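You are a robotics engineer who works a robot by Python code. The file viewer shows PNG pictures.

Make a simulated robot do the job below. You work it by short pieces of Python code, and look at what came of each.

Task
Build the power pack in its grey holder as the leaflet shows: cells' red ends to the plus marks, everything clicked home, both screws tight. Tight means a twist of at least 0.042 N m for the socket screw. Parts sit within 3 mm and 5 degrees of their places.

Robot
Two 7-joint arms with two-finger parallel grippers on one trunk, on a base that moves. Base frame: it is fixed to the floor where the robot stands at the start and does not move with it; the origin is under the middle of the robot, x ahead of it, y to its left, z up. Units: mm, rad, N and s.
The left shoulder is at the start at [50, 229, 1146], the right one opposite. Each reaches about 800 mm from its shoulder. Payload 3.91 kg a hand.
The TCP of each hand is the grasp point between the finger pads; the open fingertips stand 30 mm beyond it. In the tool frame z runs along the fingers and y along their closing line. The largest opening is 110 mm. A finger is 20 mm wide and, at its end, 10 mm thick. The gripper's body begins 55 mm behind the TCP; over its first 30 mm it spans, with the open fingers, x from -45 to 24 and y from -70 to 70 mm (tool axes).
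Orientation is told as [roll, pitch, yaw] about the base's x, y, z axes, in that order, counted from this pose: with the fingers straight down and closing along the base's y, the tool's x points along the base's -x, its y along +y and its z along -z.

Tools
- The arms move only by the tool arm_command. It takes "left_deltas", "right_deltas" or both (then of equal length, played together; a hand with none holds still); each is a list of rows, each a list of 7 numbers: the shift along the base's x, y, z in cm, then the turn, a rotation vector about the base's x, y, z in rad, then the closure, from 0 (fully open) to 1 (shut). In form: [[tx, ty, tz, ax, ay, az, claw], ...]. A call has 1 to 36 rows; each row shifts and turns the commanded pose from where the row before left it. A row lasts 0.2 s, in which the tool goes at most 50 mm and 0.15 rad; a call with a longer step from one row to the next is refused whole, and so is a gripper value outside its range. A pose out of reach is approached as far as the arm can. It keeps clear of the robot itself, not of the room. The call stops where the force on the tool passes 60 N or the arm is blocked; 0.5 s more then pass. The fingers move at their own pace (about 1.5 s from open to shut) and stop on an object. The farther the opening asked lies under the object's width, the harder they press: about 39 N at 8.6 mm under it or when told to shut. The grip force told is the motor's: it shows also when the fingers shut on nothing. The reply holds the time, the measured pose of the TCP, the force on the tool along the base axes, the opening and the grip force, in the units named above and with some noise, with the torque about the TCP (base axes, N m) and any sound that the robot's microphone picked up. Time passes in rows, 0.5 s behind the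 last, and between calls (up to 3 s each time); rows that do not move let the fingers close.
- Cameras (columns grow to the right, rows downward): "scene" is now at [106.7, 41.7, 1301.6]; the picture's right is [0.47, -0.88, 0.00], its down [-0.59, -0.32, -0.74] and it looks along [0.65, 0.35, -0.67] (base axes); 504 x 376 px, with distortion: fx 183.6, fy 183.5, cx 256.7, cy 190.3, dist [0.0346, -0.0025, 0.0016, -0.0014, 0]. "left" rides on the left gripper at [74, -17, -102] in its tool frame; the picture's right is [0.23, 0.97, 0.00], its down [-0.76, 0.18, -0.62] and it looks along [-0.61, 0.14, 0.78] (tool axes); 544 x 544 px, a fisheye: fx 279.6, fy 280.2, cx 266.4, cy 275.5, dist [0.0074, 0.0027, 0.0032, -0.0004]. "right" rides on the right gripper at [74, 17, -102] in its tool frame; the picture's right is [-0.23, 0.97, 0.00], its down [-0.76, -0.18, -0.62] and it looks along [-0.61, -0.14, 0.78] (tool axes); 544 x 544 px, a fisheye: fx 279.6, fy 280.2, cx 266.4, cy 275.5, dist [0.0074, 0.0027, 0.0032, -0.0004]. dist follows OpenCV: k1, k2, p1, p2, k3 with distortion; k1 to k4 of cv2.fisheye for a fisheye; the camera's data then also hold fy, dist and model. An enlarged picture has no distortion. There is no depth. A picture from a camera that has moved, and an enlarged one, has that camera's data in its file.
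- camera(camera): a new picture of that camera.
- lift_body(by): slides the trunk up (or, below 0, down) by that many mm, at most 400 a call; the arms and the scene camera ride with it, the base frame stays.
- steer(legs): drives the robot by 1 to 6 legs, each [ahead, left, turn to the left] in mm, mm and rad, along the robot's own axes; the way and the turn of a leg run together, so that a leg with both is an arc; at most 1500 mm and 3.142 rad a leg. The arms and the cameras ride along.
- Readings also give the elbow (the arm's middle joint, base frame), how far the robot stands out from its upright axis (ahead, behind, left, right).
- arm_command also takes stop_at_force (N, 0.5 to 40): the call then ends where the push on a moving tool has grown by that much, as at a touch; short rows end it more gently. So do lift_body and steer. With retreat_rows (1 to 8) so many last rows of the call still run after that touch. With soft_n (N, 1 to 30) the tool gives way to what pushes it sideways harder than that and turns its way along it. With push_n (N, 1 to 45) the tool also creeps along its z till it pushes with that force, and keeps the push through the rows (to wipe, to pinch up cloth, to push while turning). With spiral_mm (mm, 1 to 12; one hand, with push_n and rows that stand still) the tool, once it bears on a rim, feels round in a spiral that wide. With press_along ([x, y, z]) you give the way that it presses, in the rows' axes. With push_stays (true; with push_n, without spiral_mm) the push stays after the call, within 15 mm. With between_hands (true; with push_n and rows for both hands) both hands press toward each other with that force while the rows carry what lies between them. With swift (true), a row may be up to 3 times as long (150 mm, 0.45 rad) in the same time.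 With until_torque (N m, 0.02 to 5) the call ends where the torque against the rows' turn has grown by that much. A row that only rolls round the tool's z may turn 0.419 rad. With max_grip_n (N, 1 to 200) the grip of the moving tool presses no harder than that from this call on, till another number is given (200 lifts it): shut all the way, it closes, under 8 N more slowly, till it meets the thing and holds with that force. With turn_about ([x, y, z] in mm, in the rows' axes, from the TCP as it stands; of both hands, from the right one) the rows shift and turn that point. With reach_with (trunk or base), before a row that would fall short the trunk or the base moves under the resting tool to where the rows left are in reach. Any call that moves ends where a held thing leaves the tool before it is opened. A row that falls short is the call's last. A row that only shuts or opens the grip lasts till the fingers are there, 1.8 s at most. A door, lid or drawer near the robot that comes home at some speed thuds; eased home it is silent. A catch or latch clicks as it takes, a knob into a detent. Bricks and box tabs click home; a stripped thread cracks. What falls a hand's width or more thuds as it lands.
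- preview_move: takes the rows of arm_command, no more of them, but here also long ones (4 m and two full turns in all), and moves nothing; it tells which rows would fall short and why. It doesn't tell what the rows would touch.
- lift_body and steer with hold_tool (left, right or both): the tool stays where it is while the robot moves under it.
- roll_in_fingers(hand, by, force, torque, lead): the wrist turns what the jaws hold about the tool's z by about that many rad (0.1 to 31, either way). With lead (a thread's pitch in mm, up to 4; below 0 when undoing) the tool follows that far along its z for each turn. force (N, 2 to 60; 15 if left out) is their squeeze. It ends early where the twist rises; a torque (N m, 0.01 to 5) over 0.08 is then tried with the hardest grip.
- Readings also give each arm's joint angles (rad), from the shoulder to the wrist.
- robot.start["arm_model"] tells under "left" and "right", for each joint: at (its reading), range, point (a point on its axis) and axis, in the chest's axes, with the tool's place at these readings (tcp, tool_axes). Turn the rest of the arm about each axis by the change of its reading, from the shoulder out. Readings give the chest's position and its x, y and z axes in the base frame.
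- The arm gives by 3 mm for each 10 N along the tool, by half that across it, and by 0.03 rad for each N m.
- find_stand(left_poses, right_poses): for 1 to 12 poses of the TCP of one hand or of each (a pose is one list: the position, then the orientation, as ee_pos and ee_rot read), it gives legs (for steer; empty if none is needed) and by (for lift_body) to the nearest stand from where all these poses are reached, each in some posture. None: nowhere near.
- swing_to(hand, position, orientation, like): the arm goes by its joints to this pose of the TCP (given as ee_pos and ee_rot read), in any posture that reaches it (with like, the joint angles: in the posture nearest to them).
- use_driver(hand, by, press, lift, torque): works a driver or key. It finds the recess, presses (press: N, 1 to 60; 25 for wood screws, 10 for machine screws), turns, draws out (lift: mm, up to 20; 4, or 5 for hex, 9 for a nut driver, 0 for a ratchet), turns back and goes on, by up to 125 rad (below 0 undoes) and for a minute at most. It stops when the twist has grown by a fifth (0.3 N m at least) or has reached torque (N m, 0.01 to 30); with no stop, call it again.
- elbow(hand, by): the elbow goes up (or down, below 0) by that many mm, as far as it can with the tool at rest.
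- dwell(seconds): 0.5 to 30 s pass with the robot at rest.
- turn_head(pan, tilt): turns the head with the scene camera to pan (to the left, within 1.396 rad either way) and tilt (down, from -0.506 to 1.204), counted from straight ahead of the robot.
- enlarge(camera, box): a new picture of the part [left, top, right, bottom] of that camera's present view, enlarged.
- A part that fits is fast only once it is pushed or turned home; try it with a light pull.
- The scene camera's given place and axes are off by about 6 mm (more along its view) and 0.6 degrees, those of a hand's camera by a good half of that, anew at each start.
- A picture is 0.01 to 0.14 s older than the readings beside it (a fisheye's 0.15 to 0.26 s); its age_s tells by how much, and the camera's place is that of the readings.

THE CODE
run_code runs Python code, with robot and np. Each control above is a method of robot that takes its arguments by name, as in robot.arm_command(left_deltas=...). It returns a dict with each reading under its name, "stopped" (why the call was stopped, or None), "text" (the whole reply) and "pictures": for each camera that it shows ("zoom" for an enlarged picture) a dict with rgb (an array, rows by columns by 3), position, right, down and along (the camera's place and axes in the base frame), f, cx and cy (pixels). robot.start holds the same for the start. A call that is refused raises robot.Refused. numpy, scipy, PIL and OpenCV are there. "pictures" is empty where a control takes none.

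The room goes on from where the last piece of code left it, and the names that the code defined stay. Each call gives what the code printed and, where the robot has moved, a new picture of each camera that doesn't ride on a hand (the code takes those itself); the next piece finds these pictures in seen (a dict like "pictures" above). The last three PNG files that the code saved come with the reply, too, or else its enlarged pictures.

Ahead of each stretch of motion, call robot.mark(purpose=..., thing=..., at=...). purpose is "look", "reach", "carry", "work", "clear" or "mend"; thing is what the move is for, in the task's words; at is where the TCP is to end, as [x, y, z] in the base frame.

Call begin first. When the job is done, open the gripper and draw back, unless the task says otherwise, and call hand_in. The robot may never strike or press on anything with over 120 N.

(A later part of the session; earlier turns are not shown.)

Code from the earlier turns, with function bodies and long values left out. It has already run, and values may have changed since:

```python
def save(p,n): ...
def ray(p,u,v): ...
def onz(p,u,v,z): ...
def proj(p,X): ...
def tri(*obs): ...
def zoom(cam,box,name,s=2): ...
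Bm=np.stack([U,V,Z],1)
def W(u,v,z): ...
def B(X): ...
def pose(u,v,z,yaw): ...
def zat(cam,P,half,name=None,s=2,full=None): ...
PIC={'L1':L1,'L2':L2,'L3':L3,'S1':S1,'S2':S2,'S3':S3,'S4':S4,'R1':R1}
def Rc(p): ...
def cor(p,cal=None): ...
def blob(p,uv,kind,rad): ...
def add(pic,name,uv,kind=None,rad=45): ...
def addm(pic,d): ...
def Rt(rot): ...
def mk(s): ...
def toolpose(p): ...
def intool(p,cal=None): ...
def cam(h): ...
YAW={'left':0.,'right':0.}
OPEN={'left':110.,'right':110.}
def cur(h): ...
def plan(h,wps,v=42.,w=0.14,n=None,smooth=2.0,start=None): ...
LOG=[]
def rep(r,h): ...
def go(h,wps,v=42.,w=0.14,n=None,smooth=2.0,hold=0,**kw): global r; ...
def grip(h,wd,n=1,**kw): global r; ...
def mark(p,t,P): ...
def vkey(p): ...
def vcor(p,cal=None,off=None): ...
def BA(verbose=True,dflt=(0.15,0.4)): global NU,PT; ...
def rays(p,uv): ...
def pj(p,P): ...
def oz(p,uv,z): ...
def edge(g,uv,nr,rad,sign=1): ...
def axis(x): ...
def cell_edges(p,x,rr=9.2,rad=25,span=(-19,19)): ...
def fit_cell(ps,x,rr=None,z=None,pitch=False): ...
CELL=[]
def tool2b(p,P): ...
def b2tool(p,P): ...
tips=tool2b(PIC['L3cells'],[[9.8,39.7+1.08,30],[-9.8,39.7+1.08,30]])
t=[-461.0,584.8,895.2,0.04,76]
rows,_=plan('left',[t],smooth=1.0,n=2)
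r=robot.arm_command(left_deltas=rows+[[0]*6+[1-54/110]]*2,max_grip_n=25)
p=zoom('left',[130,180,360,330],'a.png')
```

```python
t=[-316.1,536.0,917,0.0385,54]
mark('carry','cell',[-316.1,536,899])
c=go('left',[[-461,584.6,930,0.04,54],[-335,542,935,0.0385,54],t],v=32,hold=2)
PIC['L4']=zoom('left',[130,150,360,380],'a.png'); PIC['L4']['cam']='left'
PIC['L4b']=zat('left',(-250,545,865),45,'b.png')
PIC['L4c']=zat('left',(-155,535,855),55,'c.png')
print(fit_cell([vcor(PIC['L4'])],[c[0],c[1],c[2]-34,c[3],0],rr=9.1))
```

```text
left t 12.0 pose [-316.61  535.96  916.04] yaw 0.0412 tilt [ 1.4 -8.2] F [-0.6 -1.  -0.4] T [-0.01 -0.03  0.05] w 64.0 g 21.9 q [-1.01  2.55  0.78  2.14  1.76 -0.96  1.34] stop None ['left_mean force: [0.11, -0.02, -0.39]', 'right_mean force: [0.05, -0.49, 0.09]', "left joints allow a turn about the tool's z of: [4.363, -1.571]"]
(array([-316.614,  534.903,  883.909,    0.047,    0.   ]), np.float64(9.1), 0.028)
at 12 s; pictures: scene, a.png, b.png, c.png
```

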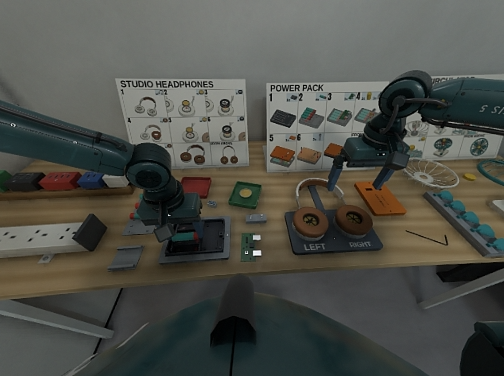

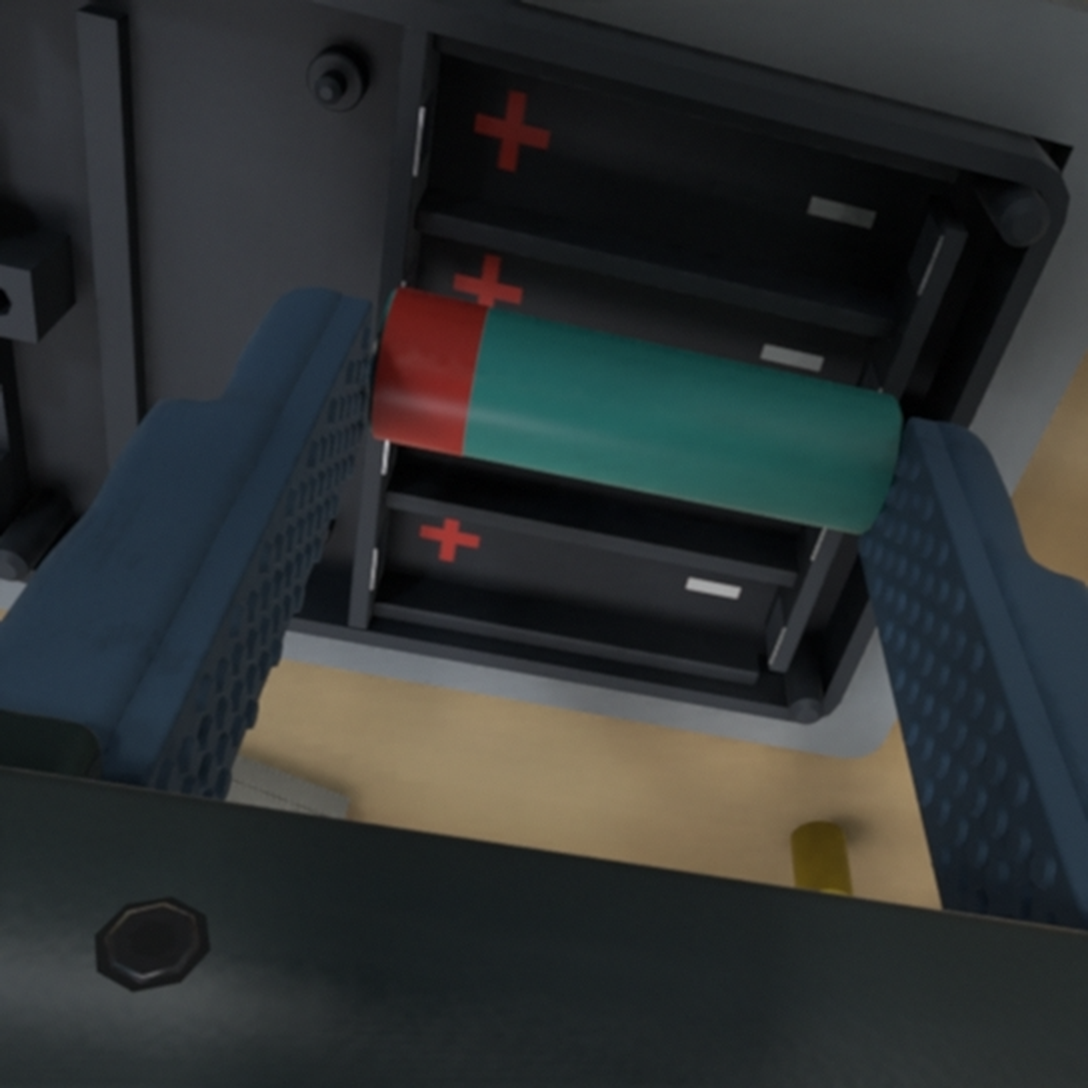

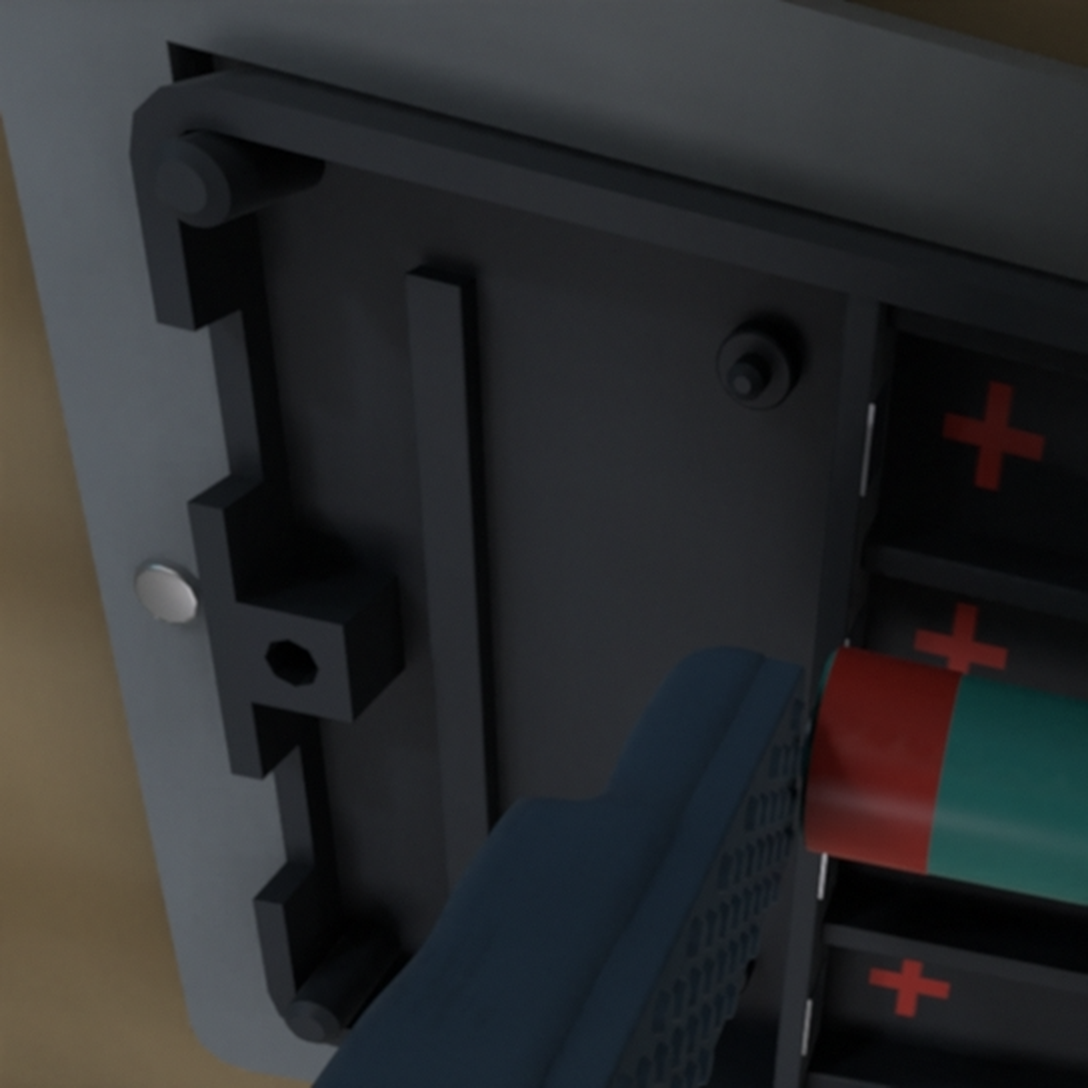

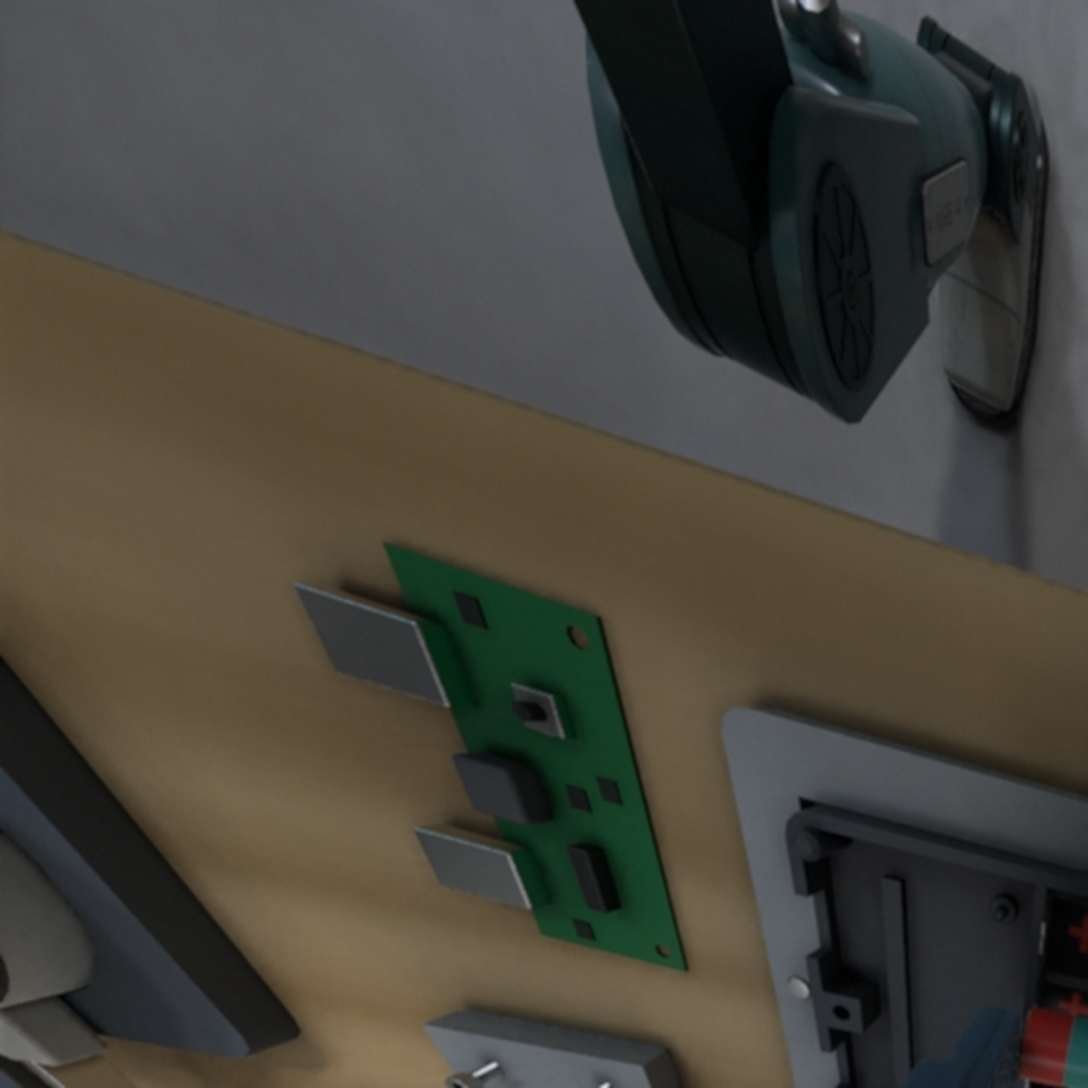

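```python
def addm(pic,d,big=45):
    for n,uv in d.items():
        k=None;rad=big
        if n[0]=='+':k='red'
        elif n[0]=='-':k='white'
        elif n.startswith('hole'):k='dark';rad=big*.5
        elif n.startswith('bh'):k='hole';rad=big*.53
        add(pic,n,uv,k,rad)
addm('L4',{'+0':(512,131),'+3':(449,539),'-0':(841,212),'-1':(792,358),'-3':(713,588),'cp0':(419,142),'cp3':(374,569),'cm0':(932,264),'cm3':(776,645),'postFL':(803,713),'pinN':(327,94)},60)
addm('L4b',{'+0':(994,436),'+3':(909,987),'holeR':(292,662),'hsR':(166,593),'postNR':(182,187),'postFR':(314,1022),'pinN':(743,383),'cp0':(868,449)},85)
addm('L4c',{'bhN':(577,637),'bhF':(663,950),'bNR':(383,542),'bNL':(596,616),'bFL':(684,969),'bFR':(541,935),'uN1':(295,584),'uN2':(415,621),'uN3':(449,707),'uN4':(337,672),'uF1':(415,828),'uF2':(511,853),'uF3':(531,908),'uF4':(440,884)},36)
BA()
p=zoom('left',[130,180,360,330],'a.png'); p['cam']='left'
```

```text
cost 152.1 nu [-0.147  0.783  0.007] [0.074 0.321 0.493]
left [ 3.19 -1.34  7.06  1.85 -0.66 -3.69] +- [0.18 0.36 0.94 1.09 1.   0.73]
right [ 0.55  0.07 -3.11  3.29 -5.6   0.79] +- [0.23 0.45 0.96 1.89 1.26 0.81]
scene [  2.77  -4.37  -4.71   3.54   3.49 -15.45] +- [0.99 1.41 1.27 2.24 1.66 1.29]
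 view L1 [-0.16  0.06 -0.11] [-0.   0.1  0.3]
 view R1shell [-2.07  0.7  -0.02] [1.5 2.8 0.7]
 view L1shell [-1.35  1.86  0.63] [-6.2  2.9  2.1]
 view S1 [ 0.   -0.    0.01] [ 0. -0.  0.]
 view S2shell [-0.09  0.04 -0.53] [ 0.8  0.7 -0.1]
 view L2shellb [-0.13 -0.06  0.15] [-0.  -0.   0.2]
 view R2board [ 0.08 -0.16 -0.1 ] [-0.2 -0.3  0.3]
 view L4 [0.34 0.47 0.06] [ 0.3 -0.  -0.3]
[[0.2, 0.3, 0.1, -2.3], [0.4, -0.4, -1.3, 1.2], [-0.5, -2.0, 0.1, -0.9], [0.1, 2.9, 1.0, 2.2], [0.8, 0.7, -0.8, -1.5], [0.3, -0.1, 0.1, 0.3]]
{'L1': 0.8, 'R1shell': 0.85, 'L1shell': 0.9, 'S1': 0.73, 'L2': 0.56, 'R1board': 0.72, 'S3': 0.92, 'FR2': 0.27, 'S2shell': 0.8, 'L3': 1.1, 'S2': 0.65, 'L2shellb': 1.51, 'R2board': 0.91, 'L2cells': 0.84, 'L1cells': 0.61, 'S2cells': 0.54, 'L4': 0.93, 'L4b': 0.88, 'L4c': 0.96}
[('R1shell', 'postNR', [0.4, 4.5]), ('L2shellb', 'bFL', [-6.4, 0.5]), ('R2board', 'uF1', [4.0, 1.6])]
+0 -292.79 514.27 856.81; +1 -293.63 536.58 856.81; +2 -294.51 558.86 856.79; +3 -295.37 581.16 856.78; -0 -337.86 512.51 856.82; -1 -338.78 534.74 856.79; -2 -339.64 556.97 856.79; -3 -340.46 579.14 856.77; bFL -177.59 560.15 850.90; bFR -139.50 559.68 851.05; bNL -178.79 479.96 850.99; bNR -140.87 479.43 851.16; bhF -172.62 555.04 850.81; bhN -173.64 484.86 850.99; cap -384.79 644.53 866.69; cm0 -348.76 512.19 868.84; cm1 -349.28 534.19 869.22; cm2 -349.79 556.11 870.10; cm3 -351.36 579.33 868.13; cp0 -282.75 514.78 868.65; cp1 -283.44 536.94 868.78; cp2 -284.27 559.08 868.83; cp3 -285.17 581.16 868.92; disp -271.27 663.25 865.02; e0 -429.11 585.56 862.26; e1 -429.91 623.25 862.10; e2 -430.74 661.03 862.95; e3 -432.36 699.71 863.27; holeL -356.46 545.33 869.38; holeR -231.24 550.06 869.32; hsL -372.05 544.65 861.15; hsR -215.71 550.54 861.25; pinF -272.48 582.55 865.33; pinN -270.48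 513.63 863.99; postFL -358.72 587.77 873.17; postFR -231.86 592.60 872.91; postNL -355.61 502.67 873.68; postNR -228.36 507.66 873.58; rkFR -425.69 716.84 853.47; rkNL -499.88 565.79 852.30; rkNR -420.94 569.22 851.14; scrL -151.69 603.26 873.92; scrR -119.63 604.36 874.12; sw -163.46 500.76 859.53; uF1 -126.16 534.79 857.43; uF2 -146.67 534.95 857.62; uF3 -146.53 548.42 858.04; uF4 -125.78 548.22 857.76; uN1 -126.70 490.57 857.65; uN2 -147.11 490.69 857.99; uN3 -147.03 504.47 857.98; uN4 -126.46 504.25 857.70
at 12 s; pictures: a.png
```

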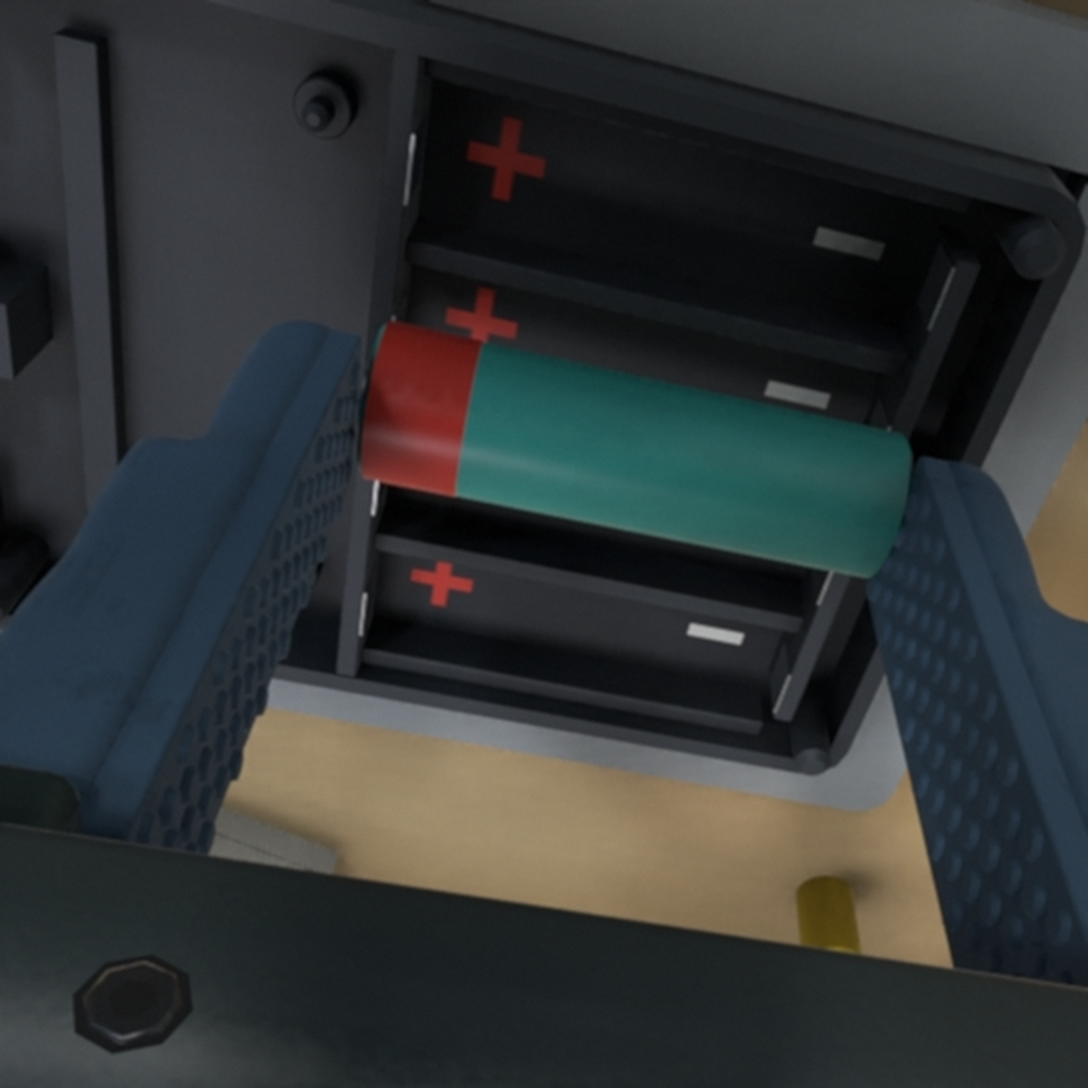

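```python
mark('carry','cell',[-316.7,535.4,899])
c=go('left',[[-316.7,535.4,912,0.039,54,0.001,-0.004],[-316.7,535.4,898.5,0.039,54,0.001,-0.004]],v=2.2,smooth=1,hold=2,stop_at_force=8)
print(r['text'])
p=zoom('left',[130,180,360,330],'a.png'); p['cam']='left'
s=zat('scene',(-316,536,868),45,'b.png')
```

```text
left t 14.4 pose [-316.68  535.34  903.17] yaw 0.0407 tilt [2.4 4.7] F [-0.2  0.2  0.3] T [0.04 0.01 0.02] w 64.0 g 22.2 q [-1.04  2.56  0.77  2.13  1.72 -0.95  1.36] stop stopped in row 9 (left hand): the force on the tool changed by as much as was asked; the commanded pose now lies on the row's line, as far along as the tool got ["left joints allow a turn about the tool's z of: [4.363, -1.571]", "stopped in row 9 (left hand): the force on the tool changed by as much as was asked; the commanded pose now lies on the row's line, as far along as the tool got"]
time_s: 14.4
left_ee_pos: [373.1, 498.2, 902.2]
left_ee_rot: [0.002, -0.002, 0.439]
left_ft_force: [0.1, 0.3, 0.3]
left_wrist_torque: [0.02, -0.03, 0.02]
left_grip_width: 64.0
left_grasp_force: 22.2
left_joint angles: [-1.044, 2.559, 0.771, 2.135, 1.724, -0.948, 1.36]
left_elbow: [206.4, 677.7, 1267.1]
right_ee_pos: [604.9, 133.6, 1003.8]
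right_ee_rot: [0.004, 0.001, 0.428]
right_ft_force: [0.4, 0.4, -0.1]
right_wrist_torque: [0.03, -0.02, -0.01]
right_grip_width: 109.8
right_grasp_force: 0.0
right_joint angles: [1.991, 0.993, -1.944, 1.871, -1.358, 1.487, -2.342]
right_elbow: [487.8, -141.4, 1212.5]
left joints allow a turn about the tool's z of: [4.363, -1.571]
trunk travel left (down, up): [-366.0, 137.0]
robot x, y, heading: [94.2, 213.0, 0.402]
stands out: [487.0, 295.0, 459.0, 548.0]
chest position: [94.7, 212.2, 1144.4]
chest axes: [[0.9202, 0.3914, -0.0001], [-0.3914, 0.9202, 0.0], [0.0001, 0.0001, 1.0]]
head pan, tilt: [-0.052, 0.798]
stopped in row 9 (left hand): the force on the tool changed by as much as was asked; the commanded pose now lies on the row's line, as far along as the tool got
at 14 s; pictures: scene, a.png, b.png
```

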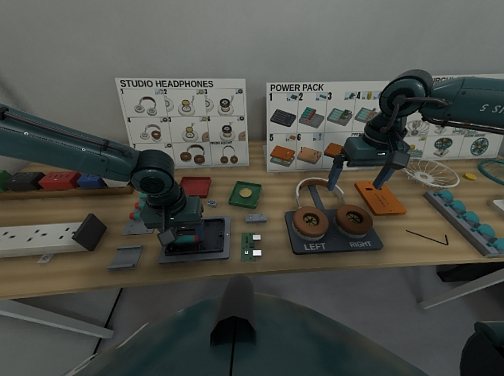

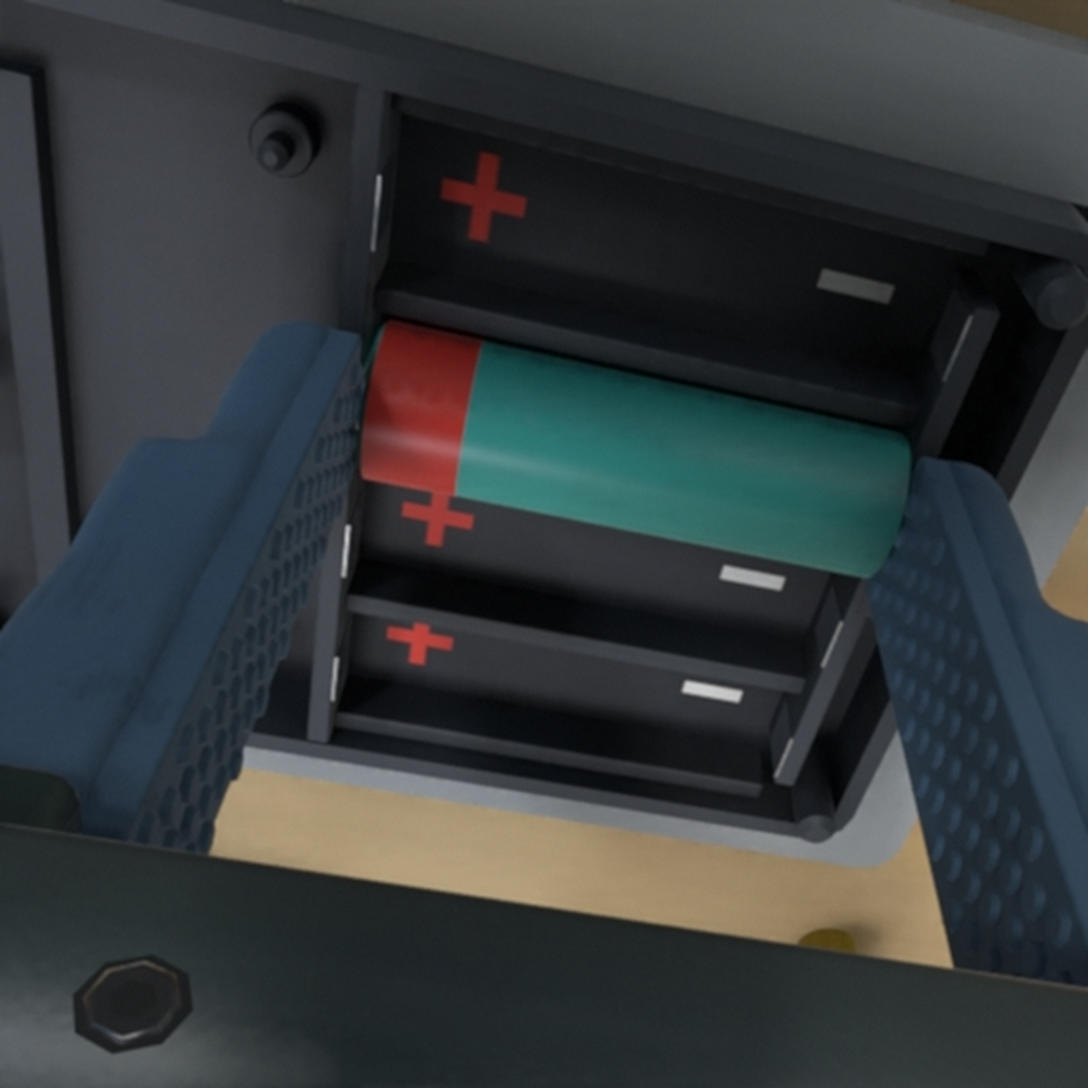

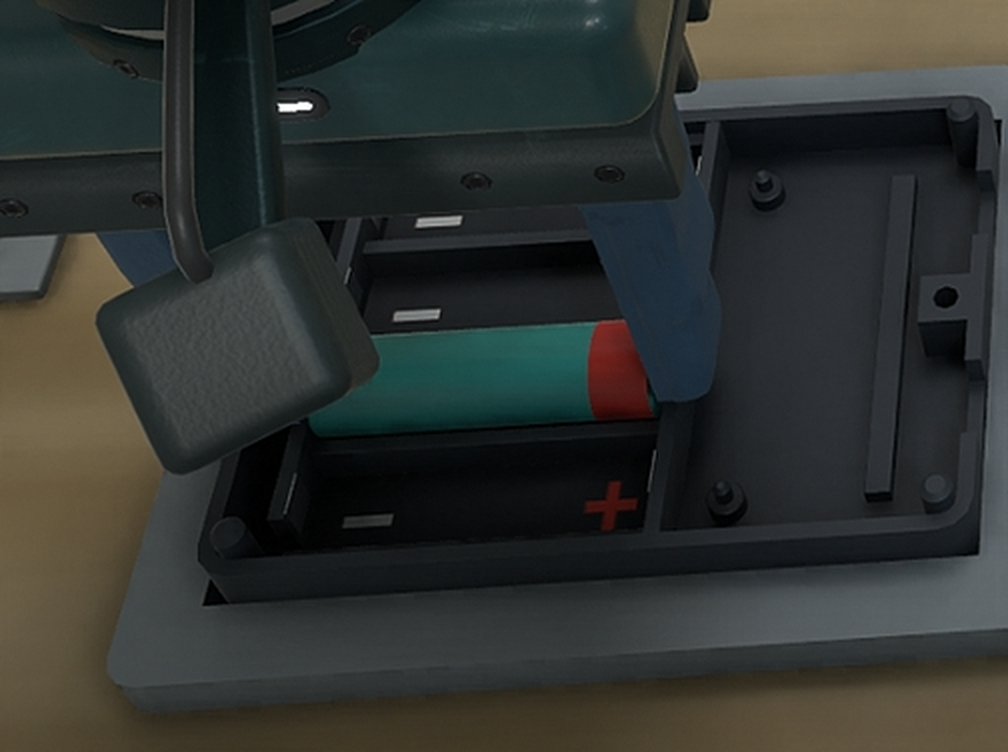

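```python
def rel(h,steps,wd=None,**kw):
    global r
    wd=OPEN[h] if wd is None else wd
    r=robot.arm_command(**{h+'_deltas':[[float(x) for x in [*(W(*s)/10),0,0,0,np.clip(1-wd/110,0,1)]] for s in steps]},**kw); OPEN[h]=wd; return rep(r,h)
mark('work','cell',[-316.7,535.4,899])
c=rel('left',[(0,0,-1.5)]*7+[(0,0,0)]*2,stop_at_force=28)
p=zoom('left',[130,180,360,330],'a.png'); p['cam']='left'
```

```text
left t 16.4 pose [-316.71  535.51  898.79] yaw 0.0402 tilt [8.  4.8] F [-3.5 -2.9 18. ] T [-0.03  0.02  0.05] w 64.0 g 21.6 q [-1.05  2.57  0.76  2.13  1.71 -0.94  1.37] stop None ['left_mean force: [-3.25, 2.37, 16.64]', 'right_mean force: [0.05, 0.15, 0.03]', "left joints allow a turn about the tool's z of: [4.363, -1.571]", 'heard: snap']
at 16 s; pictures: scene, a.png
```

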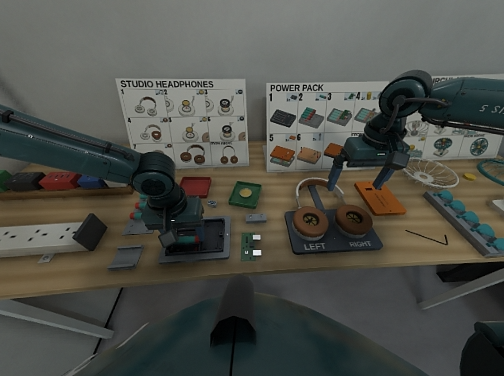

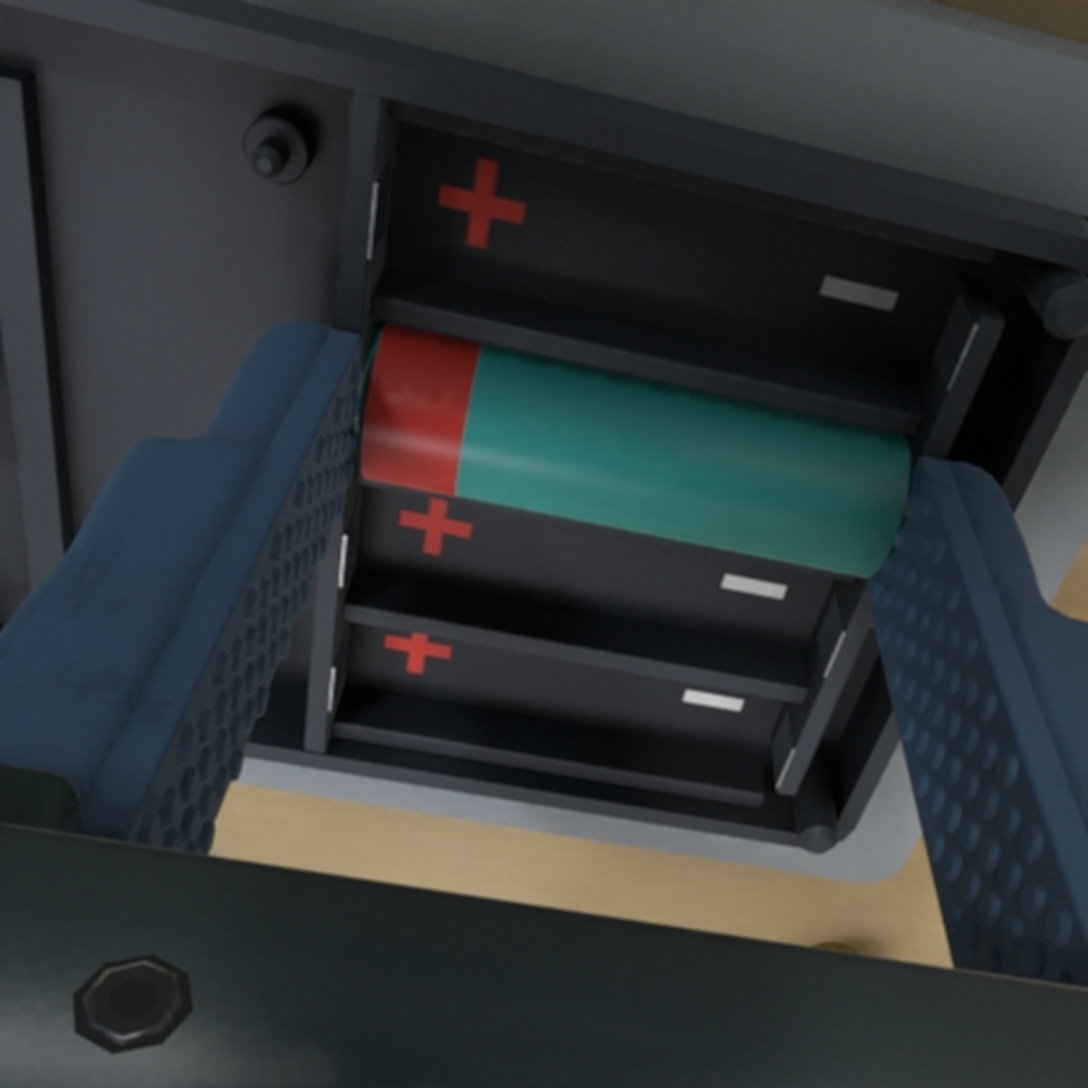

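```python
mark('work','cell',[-316.7,535.4,899.5])
c=rel('left',[(0,0,4),(0,0,3.8),(0,0,0),(0,0,0),(0,0,0)])
p=zoom('left',[130,180,360,330],'a.png'); p['cam']='left'; PIC['L5']=p
def marks(p,names=('+0','+1','+2','+3','-0','-1','-2','-3','holeL','holeR'),store=None):
    q=cor(p); out={}
    for n in names:
        uv=pj(q,PT[n])[0]; sc=np.linalg.norm(pj(q,PT[n]+[1,0,0])[0]-uv)
        if not(20<uv[0]<p['rgb'].shape[1]-20 and 20<uv[1]<p['rgb'].shape[0]-20): continue
        b=blob(p,uv,{'+':'red','-':'white','h':'dark'}[n[0]],sc*(7.5 if n[0]!='h' else 3.6))
        if b is None: continue
        d=oz(q,b,PT[n][2])[0]-PT[n]
        if np.linalg.norm(d)<2.5: out[n]=d[:2].round(2).tolist()
    return out
print(marks(p))
```

```text
left t 17.4 pose [-315.53  535.92  899.37] yaw 0.0394 tilt [2.9 2.8] F [-0.8 -0.6 -1.4] T [ 0.01 -0.    0.02] w 64.0 g 22.3 q [-1.05  2.56  0.76  2.13  1.72 -0.94  1.36] stop None ['left_mean force: [-0.12, 0.21, -1.27]', 'right_mean force: [0.15, -0.05, 0.06]', "left joints allow a turn about the tool's z of: [4.363, -1.571]"]
{'+0': [1.07, -0.34], '+2': [1.18, -0.12], '+3': [1.23, 0.27], '-0': [0.84, -0.23], '-2': [0.97, -0.1], '-3': [0.97, -0.01]}
at 17 s; pictures: scene, a.png
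```

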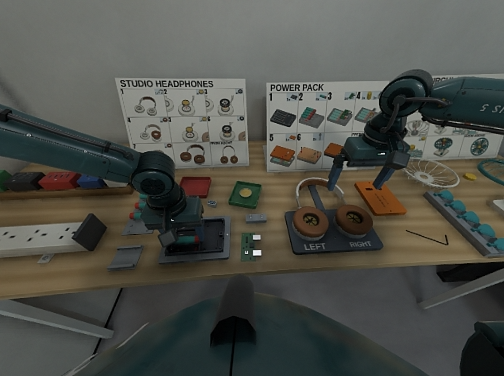

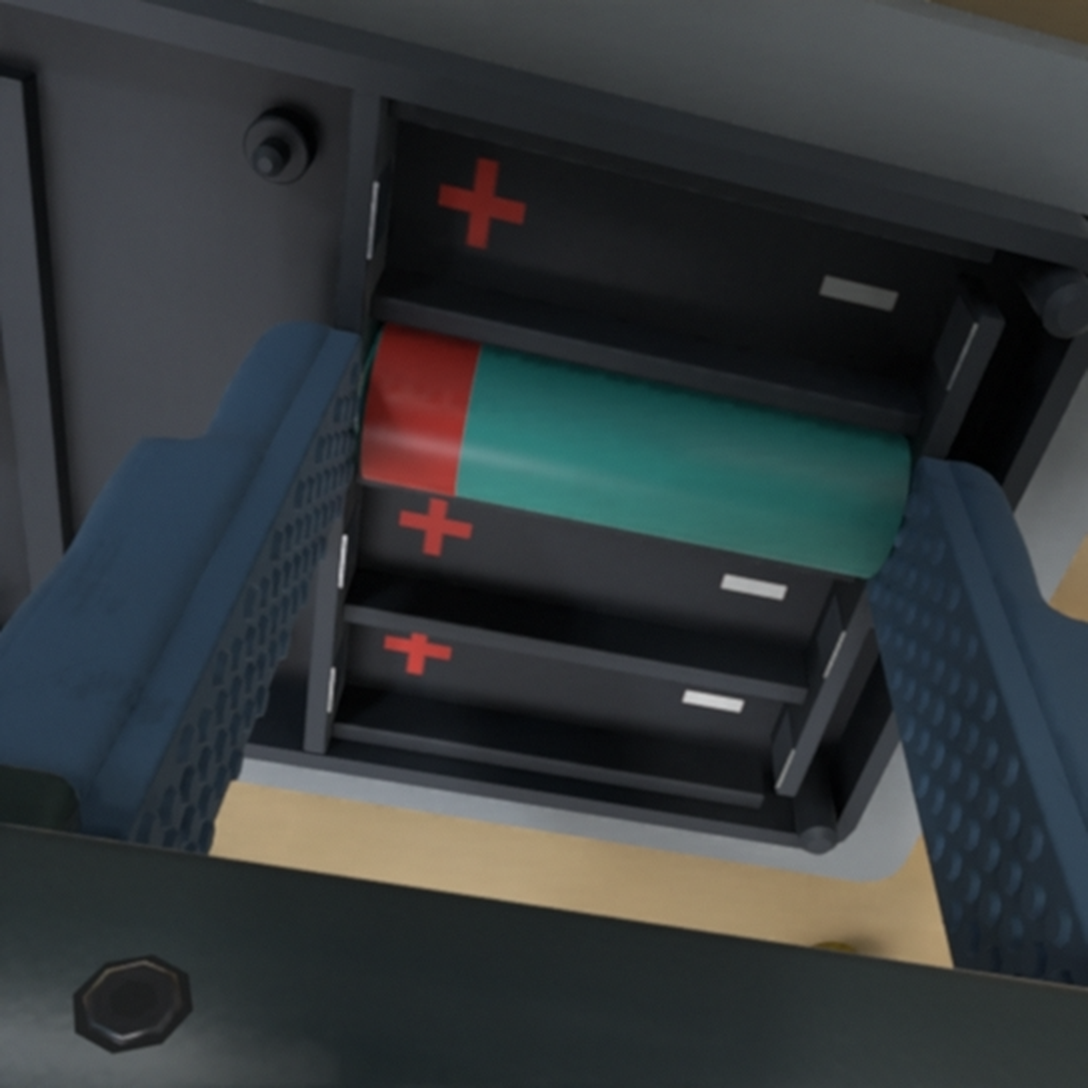

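```python
def leave(h,wd,wps,pre=2,v=34,w=0.14,hold=2,smooth=2.0,**kw):
    """open where it stands, then go on"""
    global r
    OPEN[h]=wd; rows,end=plan(h,wps,v,w,smooth=smooth)
    rows=[[0]*6+[1-wd/110]]*pre+rows+[[0]*6+[rows[-1][6]]]*hold
    r=robot.arm_command(**{h+'_deltas':rows},**kw); YAW[h]=end[3]; OPEN[h]=end[4]; return rep(r,h)
mark('clear','cell',[-315.6,535.9,899.5])
c=grip('left',78)
t=[-465.0,693.7,895.5,0.039,78]
mark('reach','cell',t)
c=go('left',[[c[0],c[1],930,0.039,78],[-455,683,935,0.039,78],[t[0],t[1],922,0.039,78],t],v=36,smooth=1.5,hold=2)
p=zoom('left',[130,180,360,330],'a.png'); p['cam']='left'
print(fit_cell([vcor(p)],CELL[3],z=862.2))
s=zat('scene',(-464,680,868),45,'b.png')
```

```text
left t 18.0 pose [-316.17  535.85  900.7 ] yaw 0.0406 tilt [3.8 1.3] F [0.7 0.2 0.3] T [0.01 0.02 0.02] w 77.8 g 0.1 q [-1.04  2.56  0.77  2.13  1.72 -0.94  1.36] stop None ['left_mean force: [0.01, 0.15, -0.64]', 'right_mean force: [0.2, -0.21, -0.17]', "left joints allow a turn about the tool's z of: [4.363, -1.571]"]
left t 20.6 pose [-465.37  693.83  896.16] yaw 0.0304 tilt [ 1.  -0.8] F [-0.4 -0.5  0.6] T [ 0.01 -0.03 -0.04] w 77.8 g 0.0 q [-1.16  2.46  0.69  1.44  2.03 -1.04  0.52] stop None ['left_mean force: [-0.22, -0.19, 0.05]', 'right_mean force: [-0.16, -0.29, -0.09]', "left joints allow a turn about the tool's z of: [3.491, -2.443]"]
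(array([-464.6  ,  700.152,  862.2  ,    0.035,    0.   ]), np.float64(9.124), 0.043)
at 21 s; pictures: scene, a.png, b.png
```

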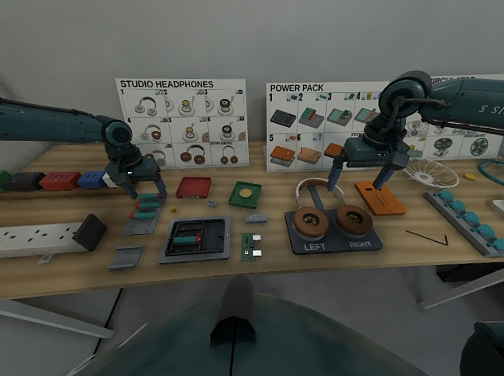

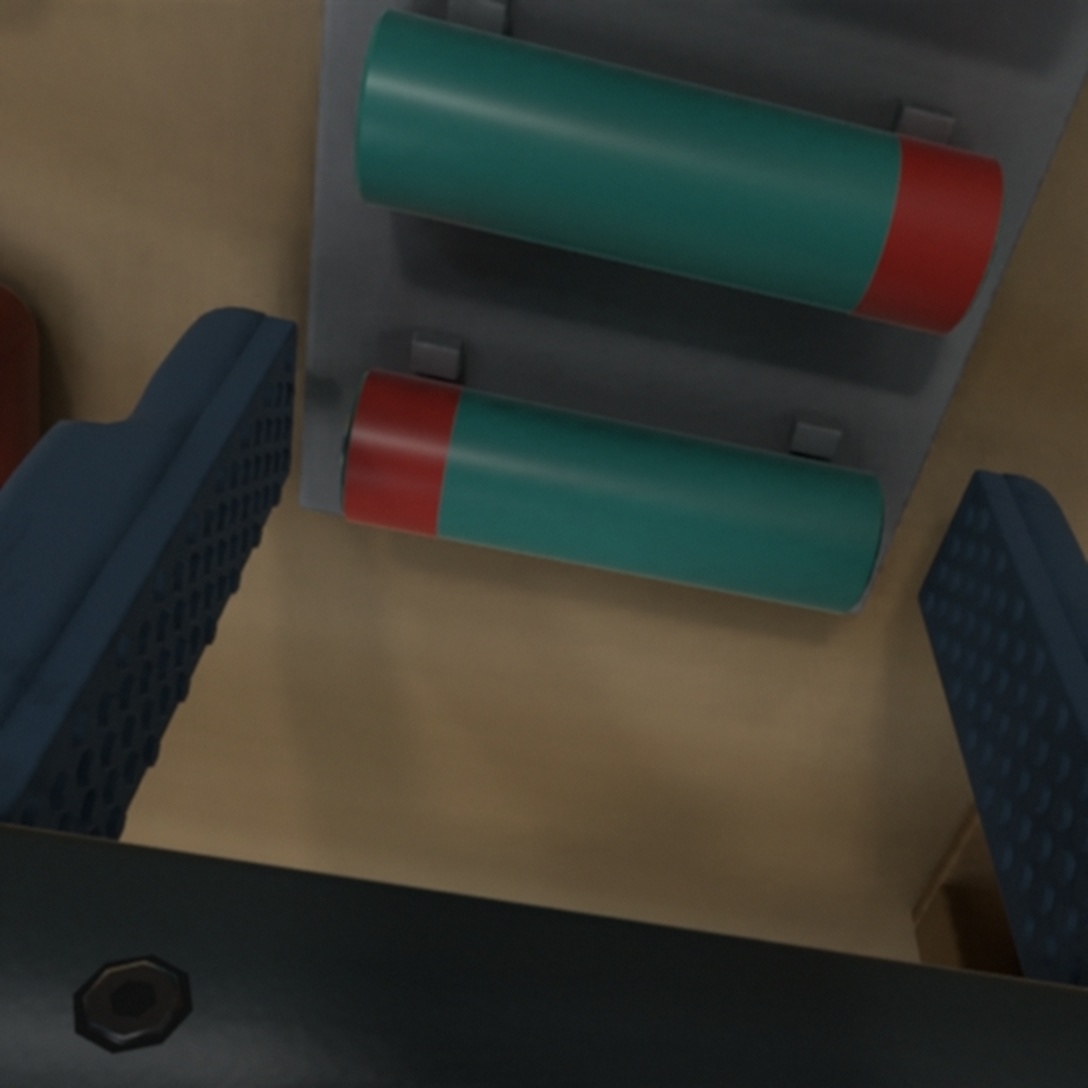

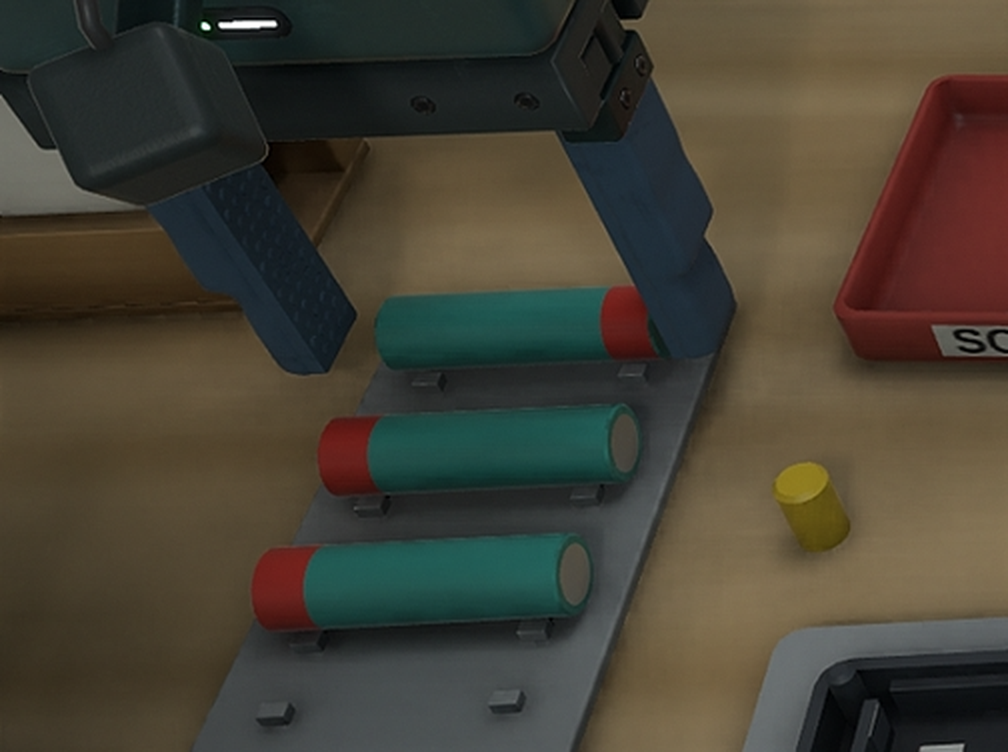

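```python
c=grip('left',54,max_grip_n=25)
p=zoom('left',[130,180,360,330],None); p['cam']='left'
x=fit_cell([cor(p)],CELL[3],z=862.2); print(x); x=x[0]
def cell_in_tool(p,x):
    a=b2tool(p,[x[:3],x[:3]+axis(x)]); d=a[1]-a[0]; return a[0]-d*a[0][1]/d[1]
HELD=cell_in_tool(p,x); print(HELD)
t=[-317.0,580.1+HELD[0],917,0.0385,54]
mark('carry','cell',[t[0],t[1],899])
c=go('left',[[c[0],c[1],932,0.035,54],[-335,590,936,0.0385,54],t],v=34,hold=2)
p=zoom('left',[110,100,390,380],'a.png'); p['cam']='left'; PIC['L6']=p
print(marks(p),tool2b(p,HELD))
```

```text
left t 21.9 pose [-465.37  693.86  896.38] yaw 0.0304 tilt [ 1.4 -0.9] F [ 0.4 -0.4 -1. ] T [-0.03 -0.01  0.03] w 63.9 g 23.5 q [-1.16  2.46  0.69  1.44  2.03 -1.04  0.52] stop None ['left_mean force: [-0.01, -0.19, -0.03]', 'right_mean force: [0.22, 0.12, 0.02]', "left joints allow a turn about the tool's z of: [3.491, -2.443]"]
(array([-464.6  ,  700.332,  862.2  ,    0.037,   -0.   ]), np.float64(9.102), 0.03)
[-6.39  0.   34.19]
left t 24.2 pose [-316.5   573.56  915.32] yaw 0.0395 tilt [ 0.6 -1.1] F [ 0.   0.  -0.9] T [-0.    0.02  0.01] w 63.9 g 23.1 q [-1.07  2.56  0.82  2.    1.81 -1.01  1.22] stop None ['left_mean force: [0.48, -0.3, -0.21]', 'right_mean force: [0.38, -0.05, -0.18]', "left joints allow a turn about the tool's z of: [4.189, -1.745]"]
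{'+0': [0.88, 0.5], '+2': [0.79, 0.54], '-0': [0.89, 0.63], '-2': [0.98, 0.65], '-3': [0.82, 0.75], 'holeL': [0.86, 0.46], 'holeR': [0.92, 0.47]} [[-316.714  579.961  881.132]]
at 24 s; pictures: scene, a.png
```

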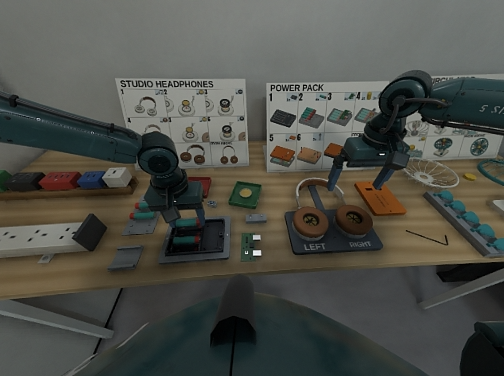

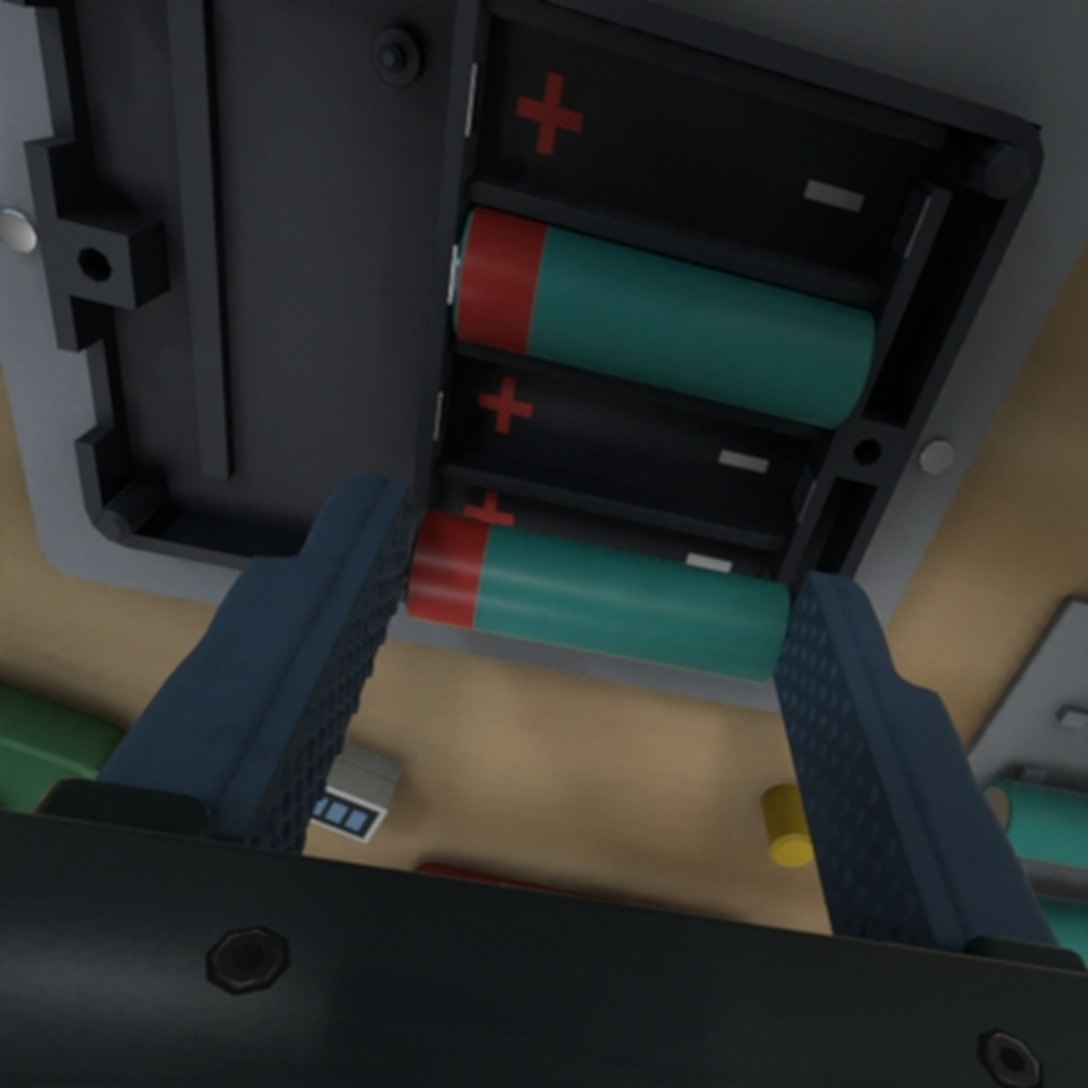

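```python
def bay(i,m):
    d=np.median(np.array(list(m.values())),0); return (PT['+%d'%i]+PT['-%d'%i])[:2]/2+d
def insert_cell(i,p,m=None):
    c=cur('left'); d=bay(i,m or marks(p))-tool2b(p,HELD)[0][:2]; print('shift',d)
    zs=865.1+HELD[2]
    mark('work','cell',[c[0]+d[0],c[1]+d[1],zs])
    dz=(zs+1.5-(c[2]-1.5))/4
    return rel('left',[(d[0],d[1],-1.5)]+[(0,0,dz)]*4+[(0,0,-2)]*4+[(0,0,0)]*2,stop_at_force=28)
c=insert_cell(3,p)
p=zoom('left',[130,180,360,330],'a.png'); p['cam']='left'; print(marks(p))
```

```text
shift [-0.323  0.727]
left t 26.6 pose [-317.65  574.88  899.3 ] yaw 0.0398 tilt [4.1 0.2] F [-2.  -0.3 14.5] T [-0.05  0.29  0.05] w 63.9 g 22.3 q [-1.12  2.57  0.82  1.98  1.76 -0.99  1.24] stop None ['left_mean force: [-1.15, 2.4, 13.35]', 'right_mean force: [-0.23, 0.11, -0.38]', "left joints allow a turn about the tool's z of: [4.189, -1.745]", 'heard: snap']
{'+2': [0.38, 0.42], '-2': [0.23, 0.6], 'holeL': [0.08, 0.41]}
at 27 s; pictures: scene, a.png
```

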